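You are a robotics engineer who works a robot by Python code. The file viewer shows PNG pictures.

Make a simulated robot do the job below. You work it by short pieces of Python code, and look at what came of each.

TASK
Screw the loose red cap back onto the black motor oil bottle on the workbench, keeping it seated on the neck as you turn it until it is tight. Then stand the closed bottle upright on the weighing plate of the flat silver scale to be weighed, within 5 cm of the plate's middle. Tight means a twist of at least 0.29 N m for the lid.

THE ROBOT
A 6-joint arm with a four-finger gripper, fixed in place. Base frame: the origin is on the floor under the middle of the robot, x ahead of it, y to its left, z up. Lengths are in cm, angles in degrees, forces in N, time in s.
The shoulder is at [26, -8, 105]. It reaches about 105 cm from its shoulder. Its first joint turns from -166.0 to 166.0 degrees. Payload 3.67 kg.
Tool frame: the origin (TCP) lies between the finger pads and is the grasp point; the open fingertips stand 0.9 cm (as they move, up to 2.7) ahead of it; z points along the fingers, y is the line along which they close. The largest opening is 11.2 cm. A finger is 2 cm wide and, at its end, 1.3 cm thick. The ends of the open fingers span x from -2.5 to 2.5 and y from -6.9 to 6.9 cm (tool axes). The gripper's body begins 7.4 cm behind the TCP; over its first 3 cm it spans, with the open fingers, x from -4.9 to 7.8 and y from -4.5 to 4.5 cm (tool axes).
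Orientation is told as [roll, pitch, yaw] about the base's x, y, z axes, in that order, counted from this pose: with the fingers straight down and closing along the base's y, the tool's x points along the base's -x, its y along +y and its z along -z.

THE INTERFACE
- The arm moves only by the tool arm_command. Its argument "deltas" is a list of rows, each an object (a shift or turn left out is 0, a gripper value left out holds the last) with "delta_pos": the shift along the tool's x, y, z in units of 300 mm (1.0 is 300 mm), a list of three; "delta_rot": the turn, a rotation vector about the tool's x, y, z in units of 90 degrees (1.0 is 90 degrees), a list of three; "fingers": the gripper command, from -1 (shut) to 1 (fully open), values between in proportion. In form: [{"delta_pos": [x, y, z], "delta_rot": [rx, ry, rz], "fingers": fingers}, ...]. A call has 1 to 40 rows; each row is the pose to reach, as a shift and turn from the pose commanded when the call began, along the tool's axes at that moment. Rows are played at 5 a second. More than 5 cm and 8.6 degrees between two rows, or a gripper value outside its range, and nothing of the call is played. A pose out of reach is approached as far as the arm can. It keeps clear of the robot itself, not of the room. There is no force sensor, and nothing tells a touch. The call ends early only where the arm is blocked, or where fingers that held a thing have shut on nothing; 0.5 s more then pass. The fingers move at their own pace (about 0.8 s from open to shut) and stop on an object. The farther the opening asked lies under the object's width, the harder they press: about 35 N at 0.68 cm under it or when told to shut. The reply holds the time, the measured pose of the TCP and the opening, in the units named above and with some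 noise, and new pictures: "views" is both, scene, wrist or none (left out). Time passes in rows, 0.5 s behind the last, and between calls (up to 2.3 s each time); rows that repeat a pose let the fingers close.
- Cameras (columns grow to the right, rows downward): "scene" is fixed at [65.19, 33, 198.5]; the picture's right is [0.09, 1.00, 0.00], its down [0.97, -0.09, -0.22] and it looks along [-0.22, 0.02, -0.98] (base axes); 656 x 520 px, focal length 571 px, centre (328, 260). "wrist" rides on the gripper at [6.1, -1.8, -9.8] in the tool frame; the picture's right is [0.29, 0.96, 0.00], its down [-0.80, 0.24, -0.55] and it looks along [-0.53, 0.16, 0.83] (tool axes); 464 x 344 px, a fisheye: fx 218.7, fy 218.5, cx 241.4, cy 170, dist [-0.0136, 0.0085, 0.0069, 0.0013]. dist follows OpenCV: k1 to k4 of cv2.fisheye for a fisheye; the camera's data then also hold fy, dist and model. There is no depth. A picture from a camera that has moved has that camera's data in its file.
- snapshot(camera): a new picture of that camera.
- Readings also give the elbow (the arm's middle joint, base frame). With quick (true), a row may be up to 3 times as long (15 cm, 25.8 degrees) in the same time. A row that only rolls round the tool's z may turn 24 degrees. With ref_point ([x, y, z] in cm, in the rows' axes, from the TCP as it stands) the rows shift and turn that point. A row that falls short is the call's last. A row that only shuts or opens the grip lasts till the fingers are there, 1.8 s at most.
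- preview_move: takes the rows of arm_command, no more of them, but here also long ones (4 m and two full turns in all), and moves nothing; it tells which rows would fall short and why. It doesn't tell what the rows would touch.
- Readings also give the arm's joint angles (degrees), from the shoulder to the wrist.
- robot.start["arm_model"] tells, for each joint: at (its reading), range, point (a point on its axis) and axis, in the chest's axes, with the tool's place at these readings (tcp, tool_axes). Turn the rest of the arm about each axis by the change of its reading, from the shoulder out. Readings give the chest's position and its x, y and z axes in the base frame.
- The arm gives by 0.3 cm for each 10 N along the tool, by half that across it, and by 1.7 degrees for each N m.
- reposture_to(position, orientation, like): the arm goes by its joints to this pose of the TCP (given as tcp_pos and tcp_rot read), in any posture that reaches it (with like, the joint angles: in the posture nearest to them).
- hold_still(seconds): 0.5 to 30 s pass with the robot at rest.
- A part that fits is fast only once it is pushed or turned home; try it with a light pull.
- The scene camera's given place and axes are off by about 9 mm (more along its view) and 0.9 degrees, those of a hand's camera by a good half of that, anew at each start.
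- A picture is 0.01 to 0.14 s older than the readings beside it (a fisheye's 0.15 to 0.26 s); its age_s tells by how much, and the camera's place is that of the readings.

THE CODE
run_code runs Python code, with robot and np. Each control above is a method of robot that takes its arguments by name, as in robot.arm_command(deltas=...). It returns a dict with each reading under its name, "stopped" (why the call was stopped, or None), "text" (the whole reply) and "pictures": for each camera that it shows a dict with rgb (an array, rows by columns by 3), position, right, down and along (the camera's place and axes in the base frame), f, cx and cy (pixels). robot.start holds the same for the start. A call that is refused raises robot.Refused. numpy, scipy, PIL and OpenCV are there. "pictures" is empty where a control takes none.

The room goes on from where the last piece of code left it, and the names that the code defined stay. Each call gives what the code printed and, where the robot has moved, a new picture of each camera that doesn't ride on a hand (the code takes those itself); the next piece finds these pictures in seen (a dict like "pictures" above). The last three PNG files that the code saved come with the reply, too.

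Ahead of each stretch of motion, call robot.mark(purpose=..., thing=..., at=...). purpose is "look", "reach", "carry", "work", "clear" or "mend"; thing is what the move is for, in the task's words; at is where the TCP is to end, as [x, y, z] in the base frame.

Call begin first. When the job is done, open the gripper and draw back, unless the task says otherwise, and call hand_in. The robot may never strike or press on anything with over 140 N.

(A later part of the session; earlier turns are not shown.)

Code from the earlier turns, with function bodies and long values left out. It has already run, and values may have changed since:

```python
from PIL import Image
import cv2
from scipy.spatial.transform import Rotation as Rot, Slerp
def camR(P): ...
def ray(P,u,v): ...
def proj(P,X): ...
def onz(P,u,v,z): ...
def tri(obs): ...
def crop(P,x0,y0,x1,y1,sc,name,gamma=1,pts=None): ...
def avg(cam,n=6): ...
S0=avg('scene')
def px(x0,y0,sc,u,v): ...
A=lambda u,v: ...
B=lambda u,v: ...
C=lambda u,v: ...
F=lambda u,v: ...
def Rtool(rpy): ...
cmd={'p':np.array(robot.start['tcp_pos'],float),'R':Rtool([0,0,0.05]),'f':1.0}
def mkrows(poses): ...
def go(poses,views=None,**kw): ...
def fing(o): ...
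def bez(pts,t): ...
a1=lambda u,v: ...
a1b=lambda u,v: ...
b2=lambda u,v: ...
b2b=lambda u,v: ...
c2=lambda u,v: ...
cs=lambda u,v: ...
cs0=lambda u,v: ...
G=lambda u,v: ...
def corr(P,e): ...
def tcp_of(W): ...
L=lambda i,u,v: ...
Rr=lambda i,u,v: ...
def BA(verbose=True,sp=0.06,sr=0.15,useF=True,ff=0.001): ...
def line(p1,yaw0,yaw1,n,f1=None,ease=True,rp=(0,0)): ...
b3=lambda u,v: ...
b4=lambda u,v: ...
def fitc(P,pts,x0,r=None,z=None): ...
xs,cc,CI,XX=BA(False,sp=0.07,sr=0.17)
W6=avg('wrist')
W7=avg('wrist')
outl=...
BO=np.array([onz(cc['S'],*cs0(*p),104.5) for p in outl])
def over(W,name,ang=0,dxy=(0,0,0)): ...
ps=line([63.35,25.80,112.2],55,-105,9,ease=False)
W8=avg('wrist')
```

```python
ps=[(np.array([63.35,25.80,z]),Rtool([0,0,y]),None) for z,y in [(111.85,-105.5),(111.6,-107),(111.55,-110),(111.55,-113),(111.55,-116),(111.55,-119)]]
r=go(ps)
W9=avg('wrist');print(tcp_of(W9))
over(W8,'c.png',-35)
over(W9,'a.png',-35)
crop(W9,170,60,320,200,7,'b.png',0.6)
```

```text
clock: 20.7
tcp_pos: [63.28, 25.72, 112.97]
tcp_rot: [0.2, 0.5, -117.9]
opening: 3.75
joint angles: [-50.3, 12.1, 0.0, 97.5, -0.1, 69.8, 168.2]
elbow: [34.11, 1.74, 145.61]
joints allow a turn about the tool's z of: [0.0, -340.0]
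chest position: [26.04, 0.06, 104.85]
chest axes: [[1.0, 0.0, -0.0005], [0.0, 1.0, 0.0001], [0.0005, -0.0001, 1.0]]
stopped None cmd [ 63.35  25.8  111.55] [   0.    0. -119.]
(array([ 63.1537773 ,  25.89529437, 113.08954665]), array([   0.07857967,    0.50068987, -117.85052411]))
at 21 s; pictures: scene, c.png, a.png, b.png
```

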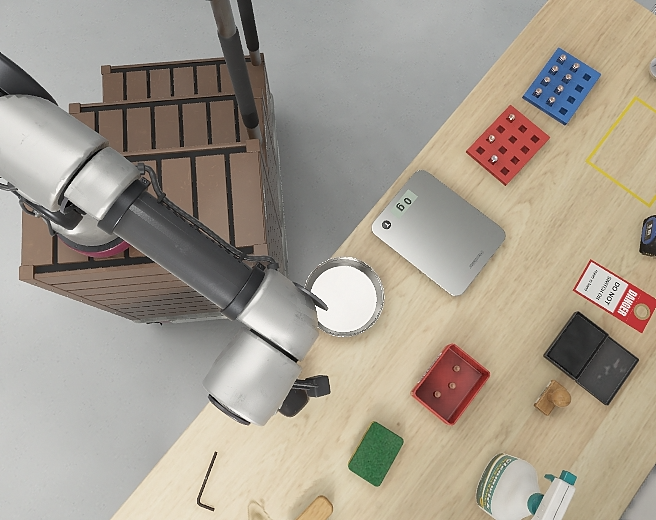

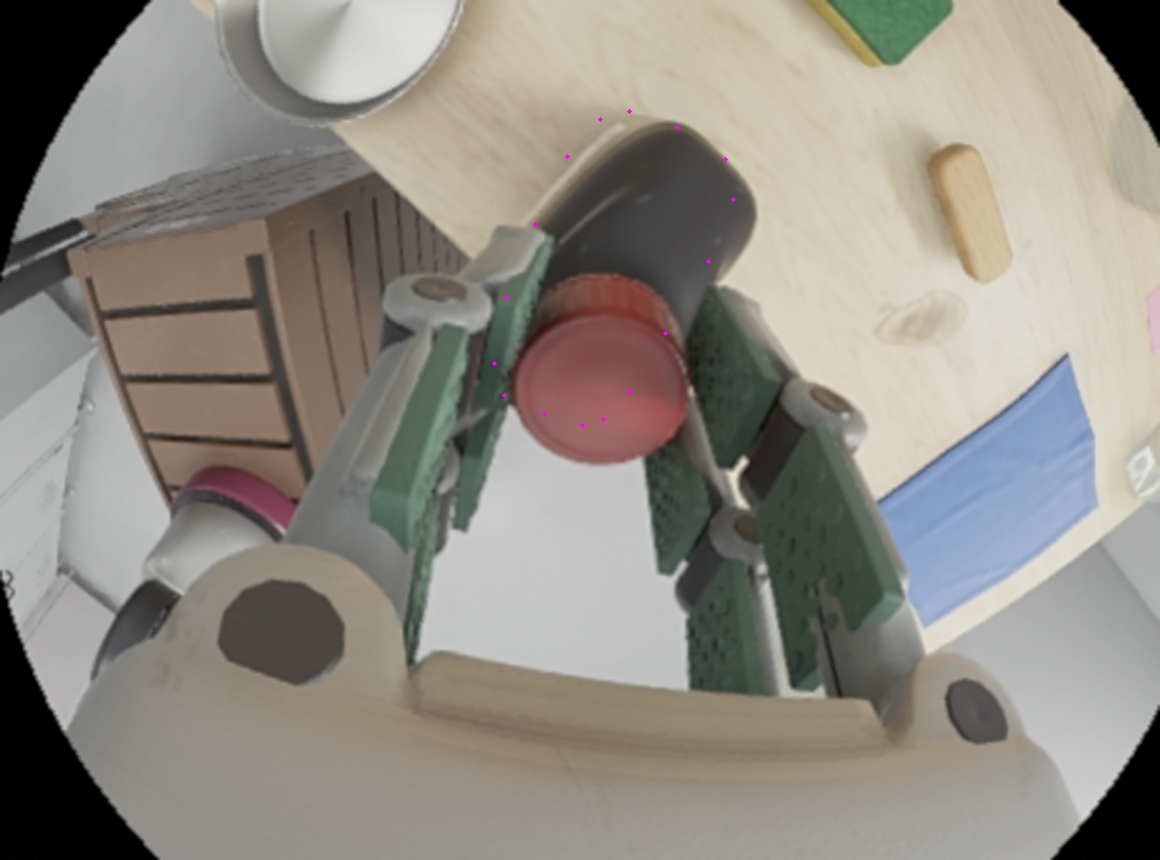

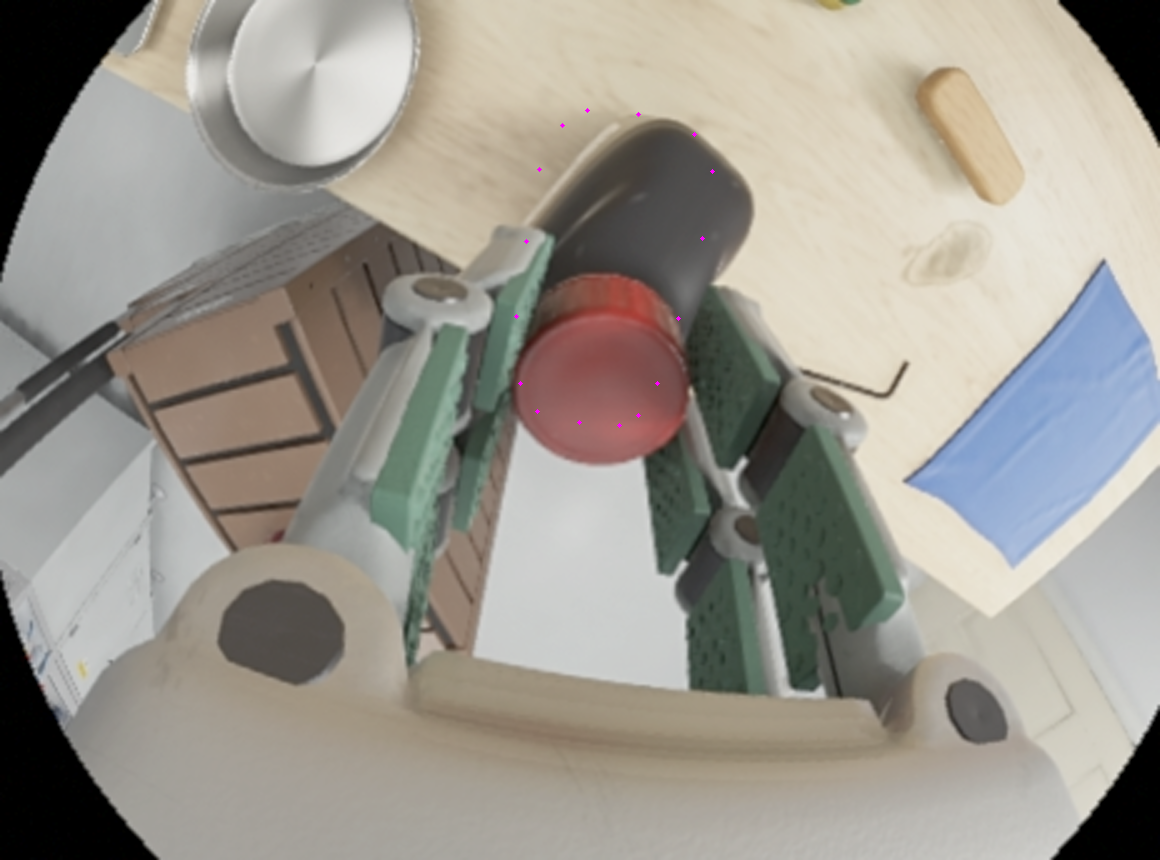

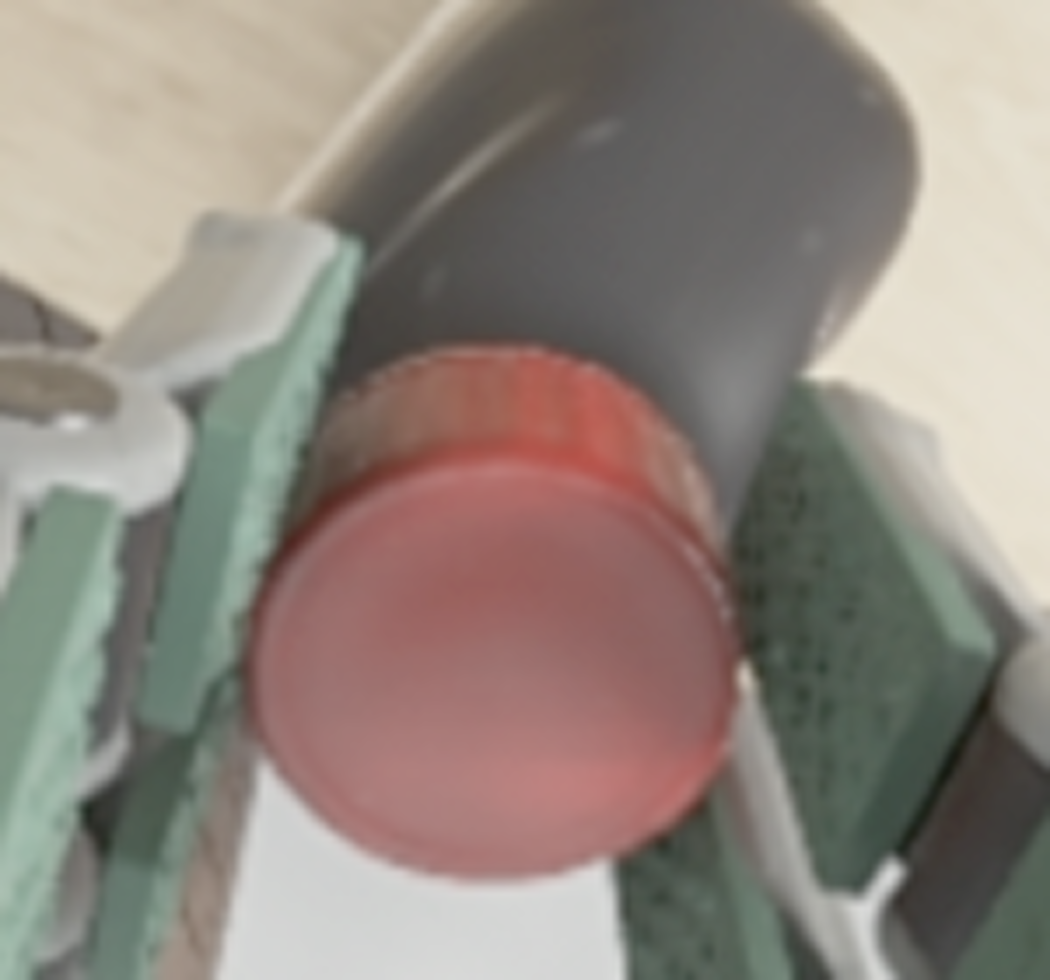

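```python
sc=[onz(cc['S'],*C(*p),91.88) for p in [(352,399),(779,728),(530,1031),(108,698)]]
SC=np.mean(sc,0);print('scale',np.round(sc,1),SC,[XX[k].round(2) for k in('tare','zero','logo')])
for z in (93,94,95,96):
    print(z,fitc(cc['S'],[F(607,594),F(770,594),F(688,513),F(688,675)],[48,38,z,7],z=z),fitc(cc['5'],[G(216,240),G(401,240),G(302,137),G(315,341)],[48,38,z,7],z=z))
robot.mark(purpose='carry',thing='closed motor oil bottle',at=[float(SC[0]+.5),float(SC[1]+.6),115.0])
ps=[(np.array([63.33,25.80,z]),Rtool([0,0,-119]),None) for z in (112.3,113.1,114.0,115.0)]
r=go(ps)
W10=avg('wrist');print(tcp_of(W10))
crop(W10,0,0,464,344,2.5,'a.png',0.8)
crop(W10,170,60,320,200,7,'b.png',0.6)
```

```text
scale [[24.4 56.6 91.9]
 [39.3 71.3 91.9]
 [50.2 60.  91.9]
 [35.8 45.6 91.9]] [37.43547746 58.34589406 91.88      ] [array([35.1 , 48.55, 91.87]), array([30.68, 53.24, 91.84]), array([43.49, 64.93, 91.79])]
93 (array([48.44, 38.93, 93.  ,  7.6 ]), np.float64(0.014)) (array([48.07, 39.14, 93.  ,  7.52]), np.float64(0.102))
94 (array([48.59, 38.87, 94.  ,  7.52]), np.float64(0.014)) (array([48.65, 38.85, 94.  ,  7.29]), np.float64(0.099))
95 (array([48.75, 38.81, 95.  ,  7.45]), np.float64(0.014)) (array([49.24, 38.57, 95.  ,  7.07]), np.float64(0.096))
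96 (array([48.9 , 38.75, 96.  ,  7.38]), np.float64(0.014)) (array([49.82, 38.29, 96.  ,  6.84]), np.float64(0.093))
clock: 21.9
tcp_pos: [63.28, 25.79, 115.18]
tcp_rot: [0.0, -0.2, -118.9]
opening: 3.75
joint angles: [-50.1, 11.6, 0.0, 94.6, 0.0, 73.9, 169.0]
elbow: [34.11, 1.62, 145.78]
joints allow a turn about the tool's z of: [0.0, -340.0]
chest position: [26.14, 0.13, 104.81]
chest axes: [[1.0, 0.0, -0.0016], [0.0, 1.0, -0.0006], [0.0016, 0.0006, 1.0]]
stopped None cmd [ 63.33  25.8  115.  ] [   0.    0. -119.]
(array([ 63.21369379,  25.85244326, 115.31947953]), array([  -0.15126435,   -0.13310502, -118.9042739 ]))
at 22 s; pictures: scene, a.png, b.png
```

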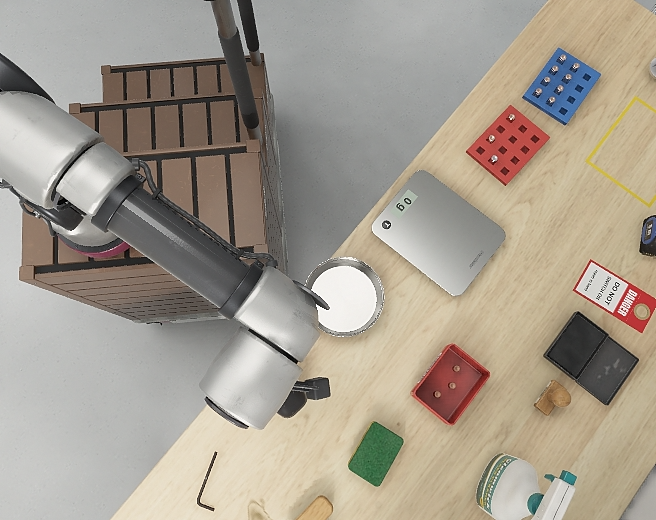

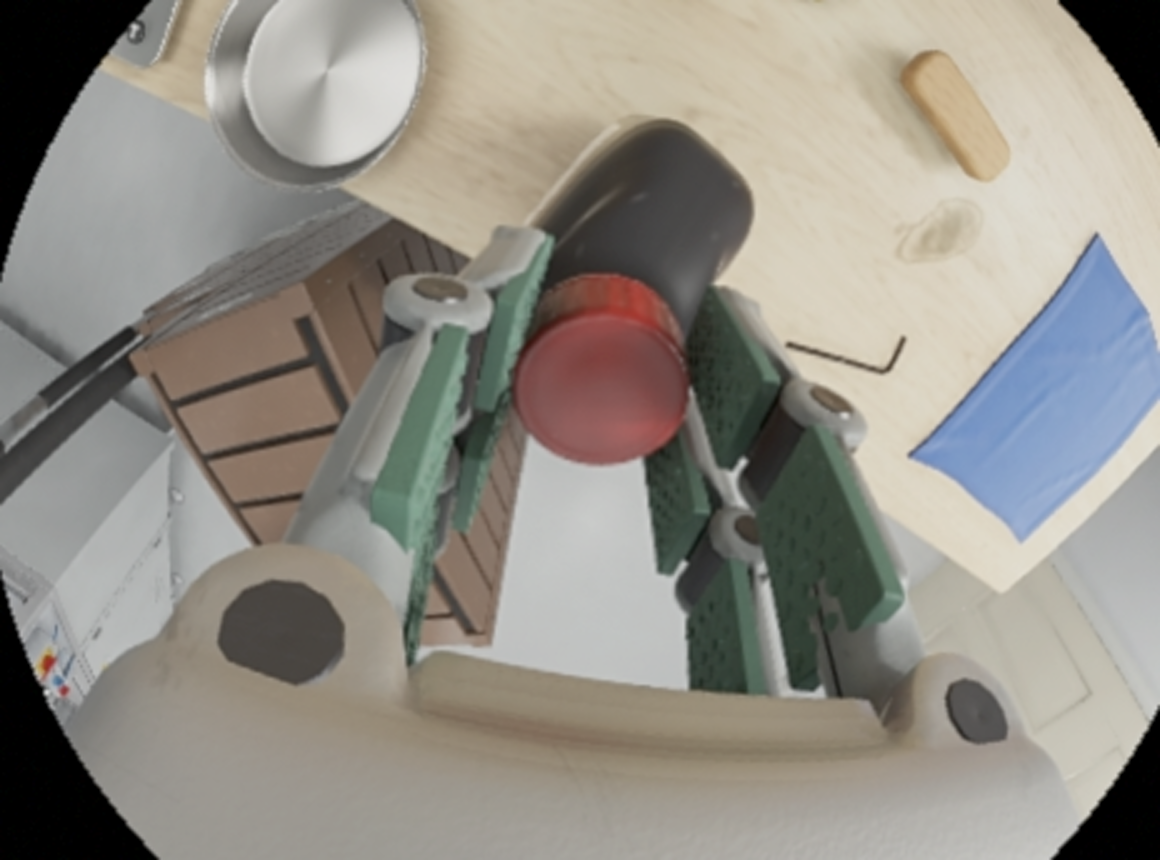

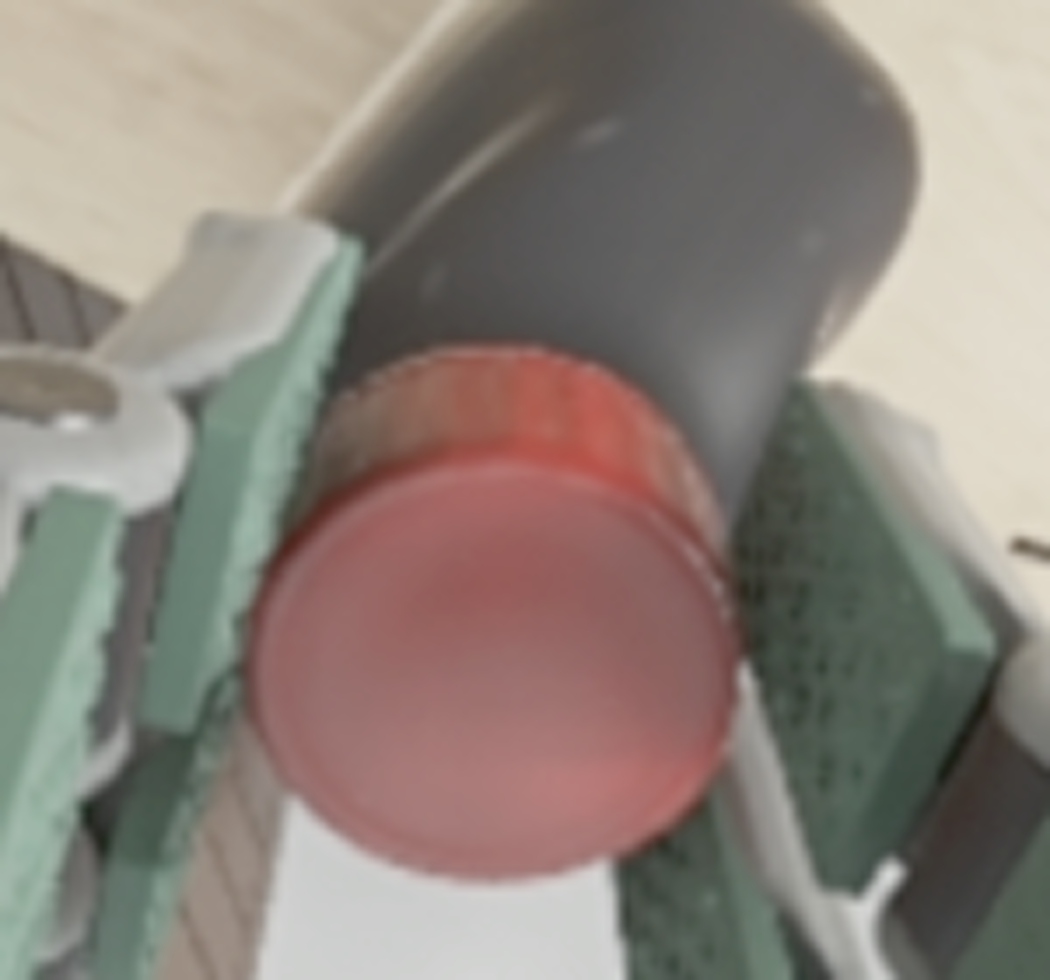

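```python
p0=cmd['p'].copy();tg=np.array([SC[0]+.5,SC[1]+.6,116.2])
n=16;ps=[]
for t in np.arange(1,n+1)/n:
    s=t*t*(3-2*t)
    ps.append((bez([p0,p0+[0,0,10],tg+[0,0,7.5],tg],t),Rtool([0,0,-119+48*s]),None))
ps+=[(np.array([tg[0],tg[1],z]),Rtool([0,0,-71]),None) for z in (115.5,115.05,114.7)]
for p in ps: print(p[0].round(1),end=' ')
pv=robot.preview_move(deltas=mkrows(ps))['text'];print(pv)
if 'every row' in pv:
    r=go(ps)
    W11=avg('wrist');print(tcp_of(W11));S11=avg('scene')
    crop(W11,0,0,464,344,2.5,'a.png',0.8)
    crop(S11,350,110,560,310,5,'b.png')
```

```text
[ 63.   26.2 116.7] [ 62.2  27.2 118.2] [ 61.   28.9 119.5] [ 59.4  31.  120.5] [ 57.4  33.5 121.2] [ 55.3  36.3 121.8] [ 53.   39.3 122.1] [ 50.6  42.4 122.2] [ 48.3  45.5 122.1] [ 46.   48.5 121.8] [ 43.8  51.3 121.3] [ 41.9  53.8 120.6] [ 40.3  55.9 119.7] [ 39.   57.5 118.7] [ 38.2  58.6 117.5] [ 37.9  58.9 116.2] [ 37.9  58.9 115.5] [ 37.9  58.9 115. ] [ 37.9  58.9 114.7] every row is in reach
clock: 26.2
tcp_pos: [37.72, 59.06, 114.74]
tcp_rot: [-0.1, 0.2, -71.3]
opening: 3.75
joint angles: [-85.9, 38.7, 0.0, 52.6, 0.1, 88.4, 157.2]
elbow: [28.2, 21.6, 135.75]
joints allow a turn about the tool's z of: [10.0, -330.0]
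chest position: [26.13, 0.24, 104.85]
chest axes: [[1.0, 0.0, -0.0012], [0.0, 1.0, -0.0016], [0.0012, 0.0016, 1.0]]
stopped None cmd [ 37.94  58.95 114.7 ] [  0.   0. -71.]
(array([ 37.69065536,  58.9454469 , 114.72965245]), array([ -0.1193053 ,   0.2509256 , -71.26611916]))
at 26 s; pictures: scene, a.png, b.png
```

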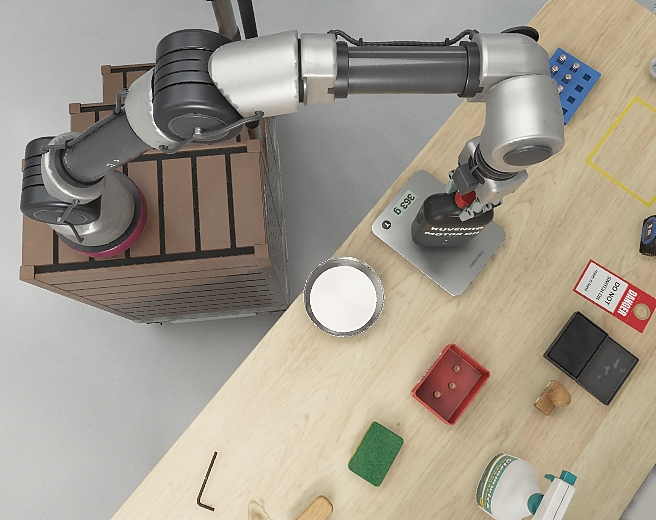

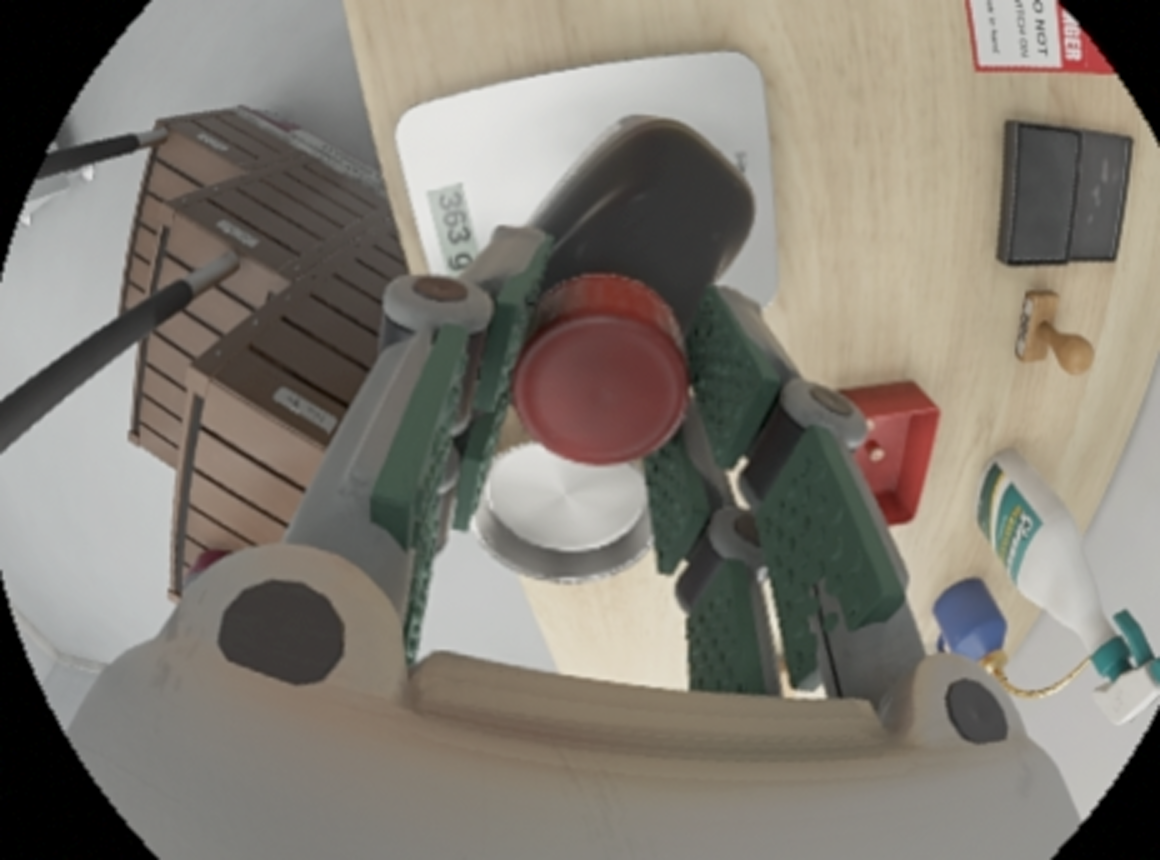

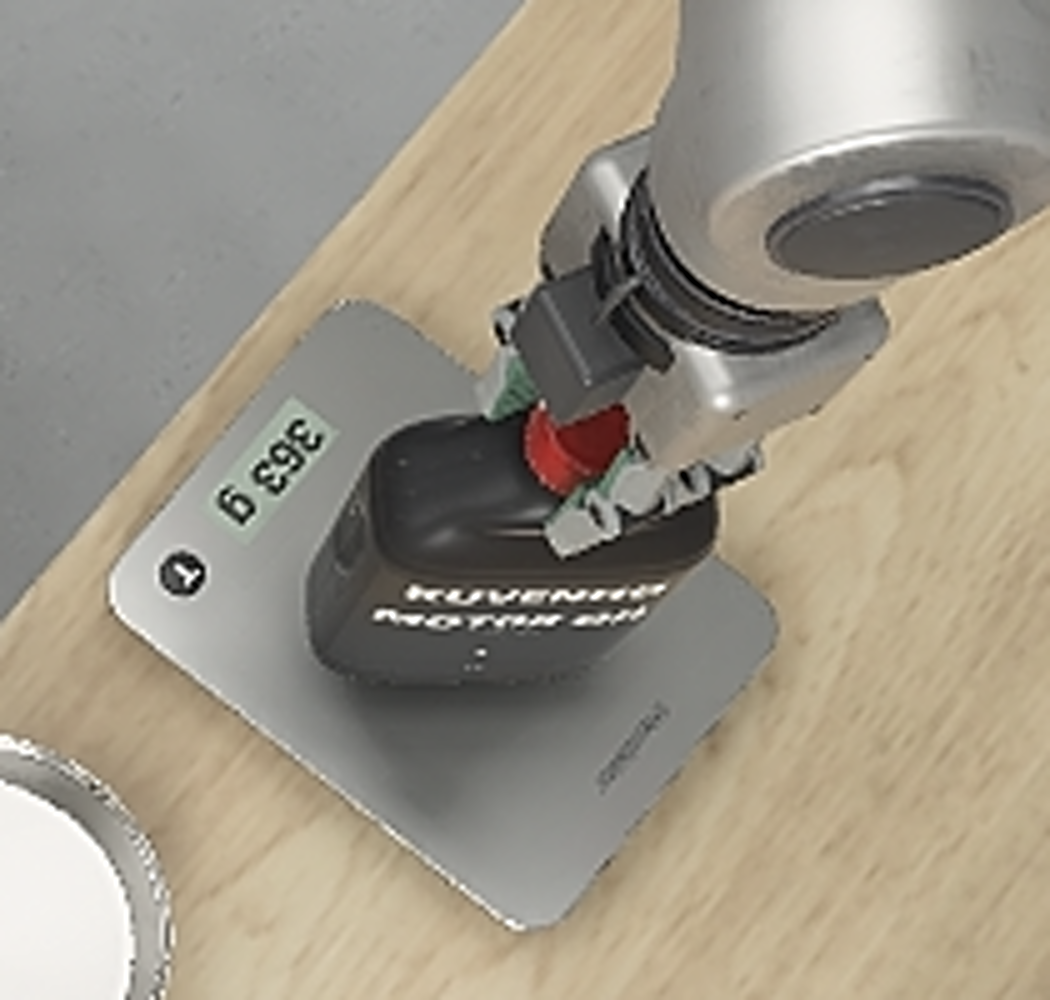

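```python
p0=cmd['p'].copy();R=cmd['R'];tg=p0+[0,-10,13]
robot.mark(purpose='clear',thing='closed motor oil bottle',at=[float(v) for v in tg])
ps=[(p0,R,fing(7))]+[(bez([p0,p0+[0,0,4],p0+[0,0,12],tg],t),R,1.0) for t in np.arange(1,7)/6]
r=go(ps)
W12=avg('wrist');S12=avg('scene')
crop(W12,0,0,464,344,2.5,'a.png',0.8)
crop(S12,350,110,560,310,5,'b.png')
d=np.abs(S12['rgb'].astype(float)*S0['rgb'][300:].mean()/S12['rgb'][300:].mean()-S0['rgb']).mean(2)
Image.fromarray(np.clip(d*4,0,255).astype(np.uint8)).save('c.png')
```

```text
clock: 29.4
tcp_pos: [37.97, 48.7, 127.76]
tcp_rot: [-0.1, 0.0, -71.3]
opening: 11.19
joint angles: [-85.1, 23.6, 0.0, 58.2, 0.0, 98.1, 156.4]
elbow: [27.76, 12.87, 142.17]
joints allow a turn about the tool's z of: [10.0, -320.0]
chest position: [26.13, 0.2, 104.85]
chest axes: [[1.0, -0.0001, -0.0011], [0.0001, 1.0, -0.0011], [0.0011, 0.0011, 1.0]]
stopped None cmd [ 37.94  48.95 127.7 ] [  0.   0. -71.]
at 29 s; pictures: scene, a.png, b.png, c.png
```

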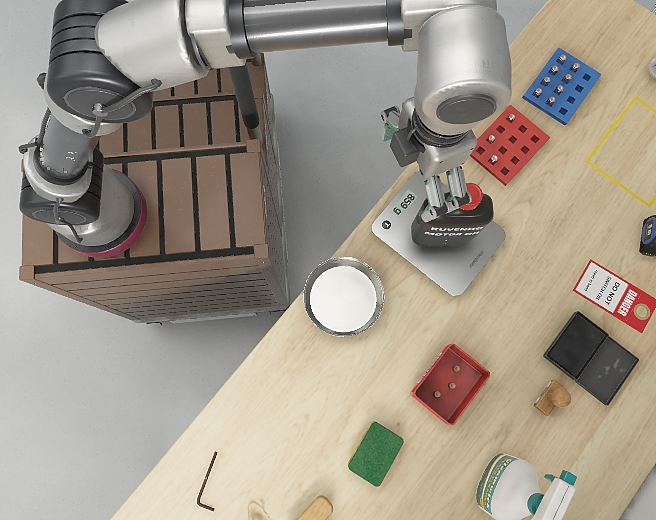

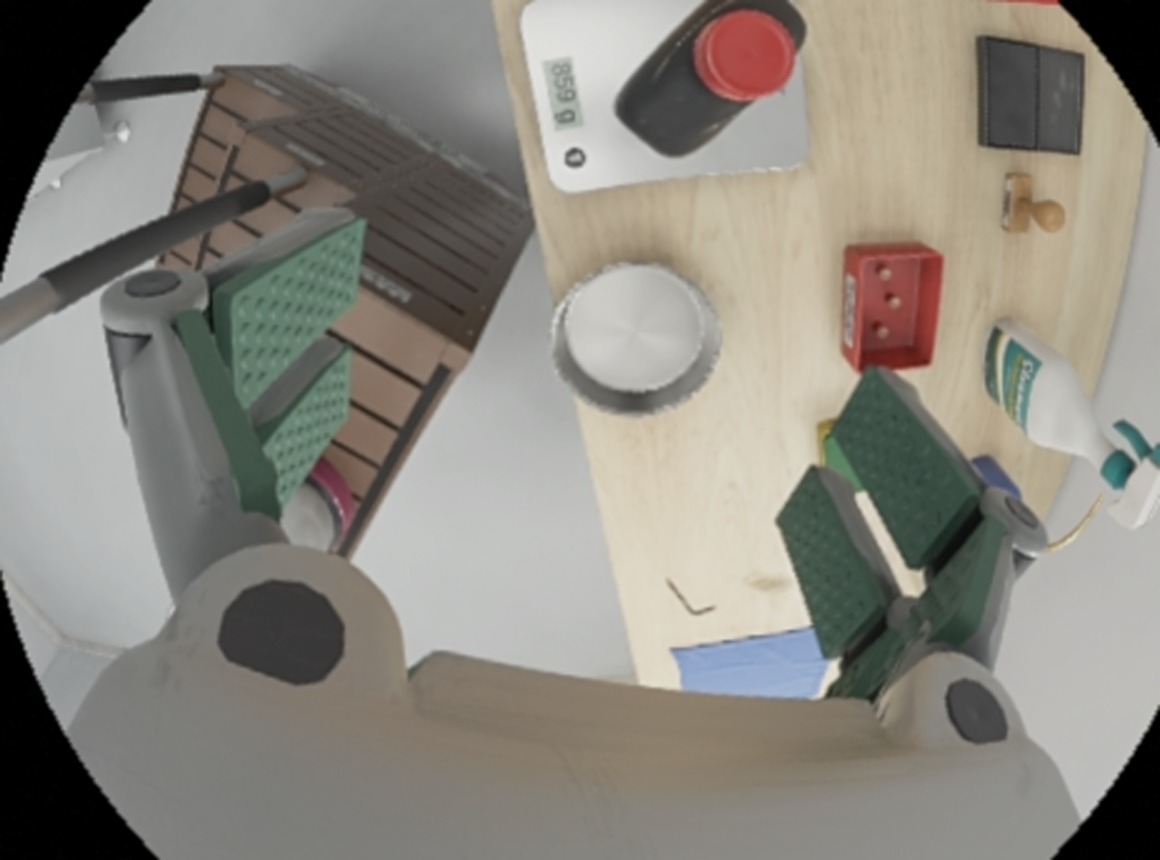

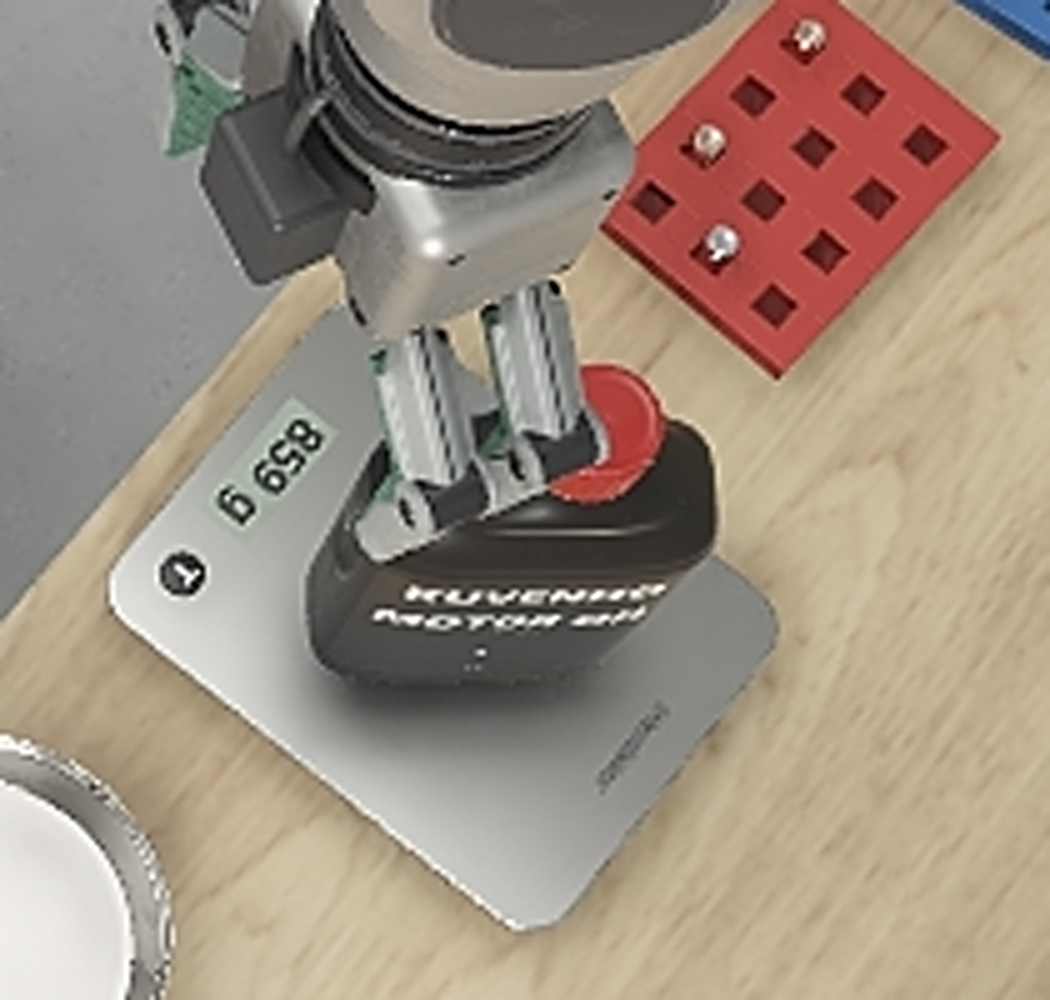

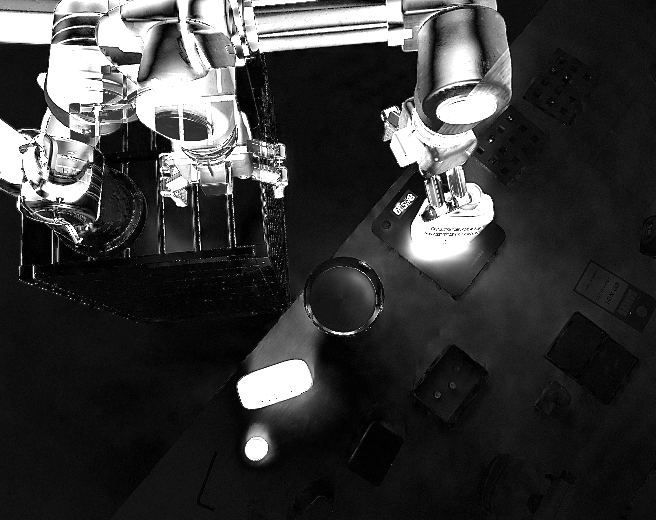

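Request:
hand_in()

```text
Handed in.
```

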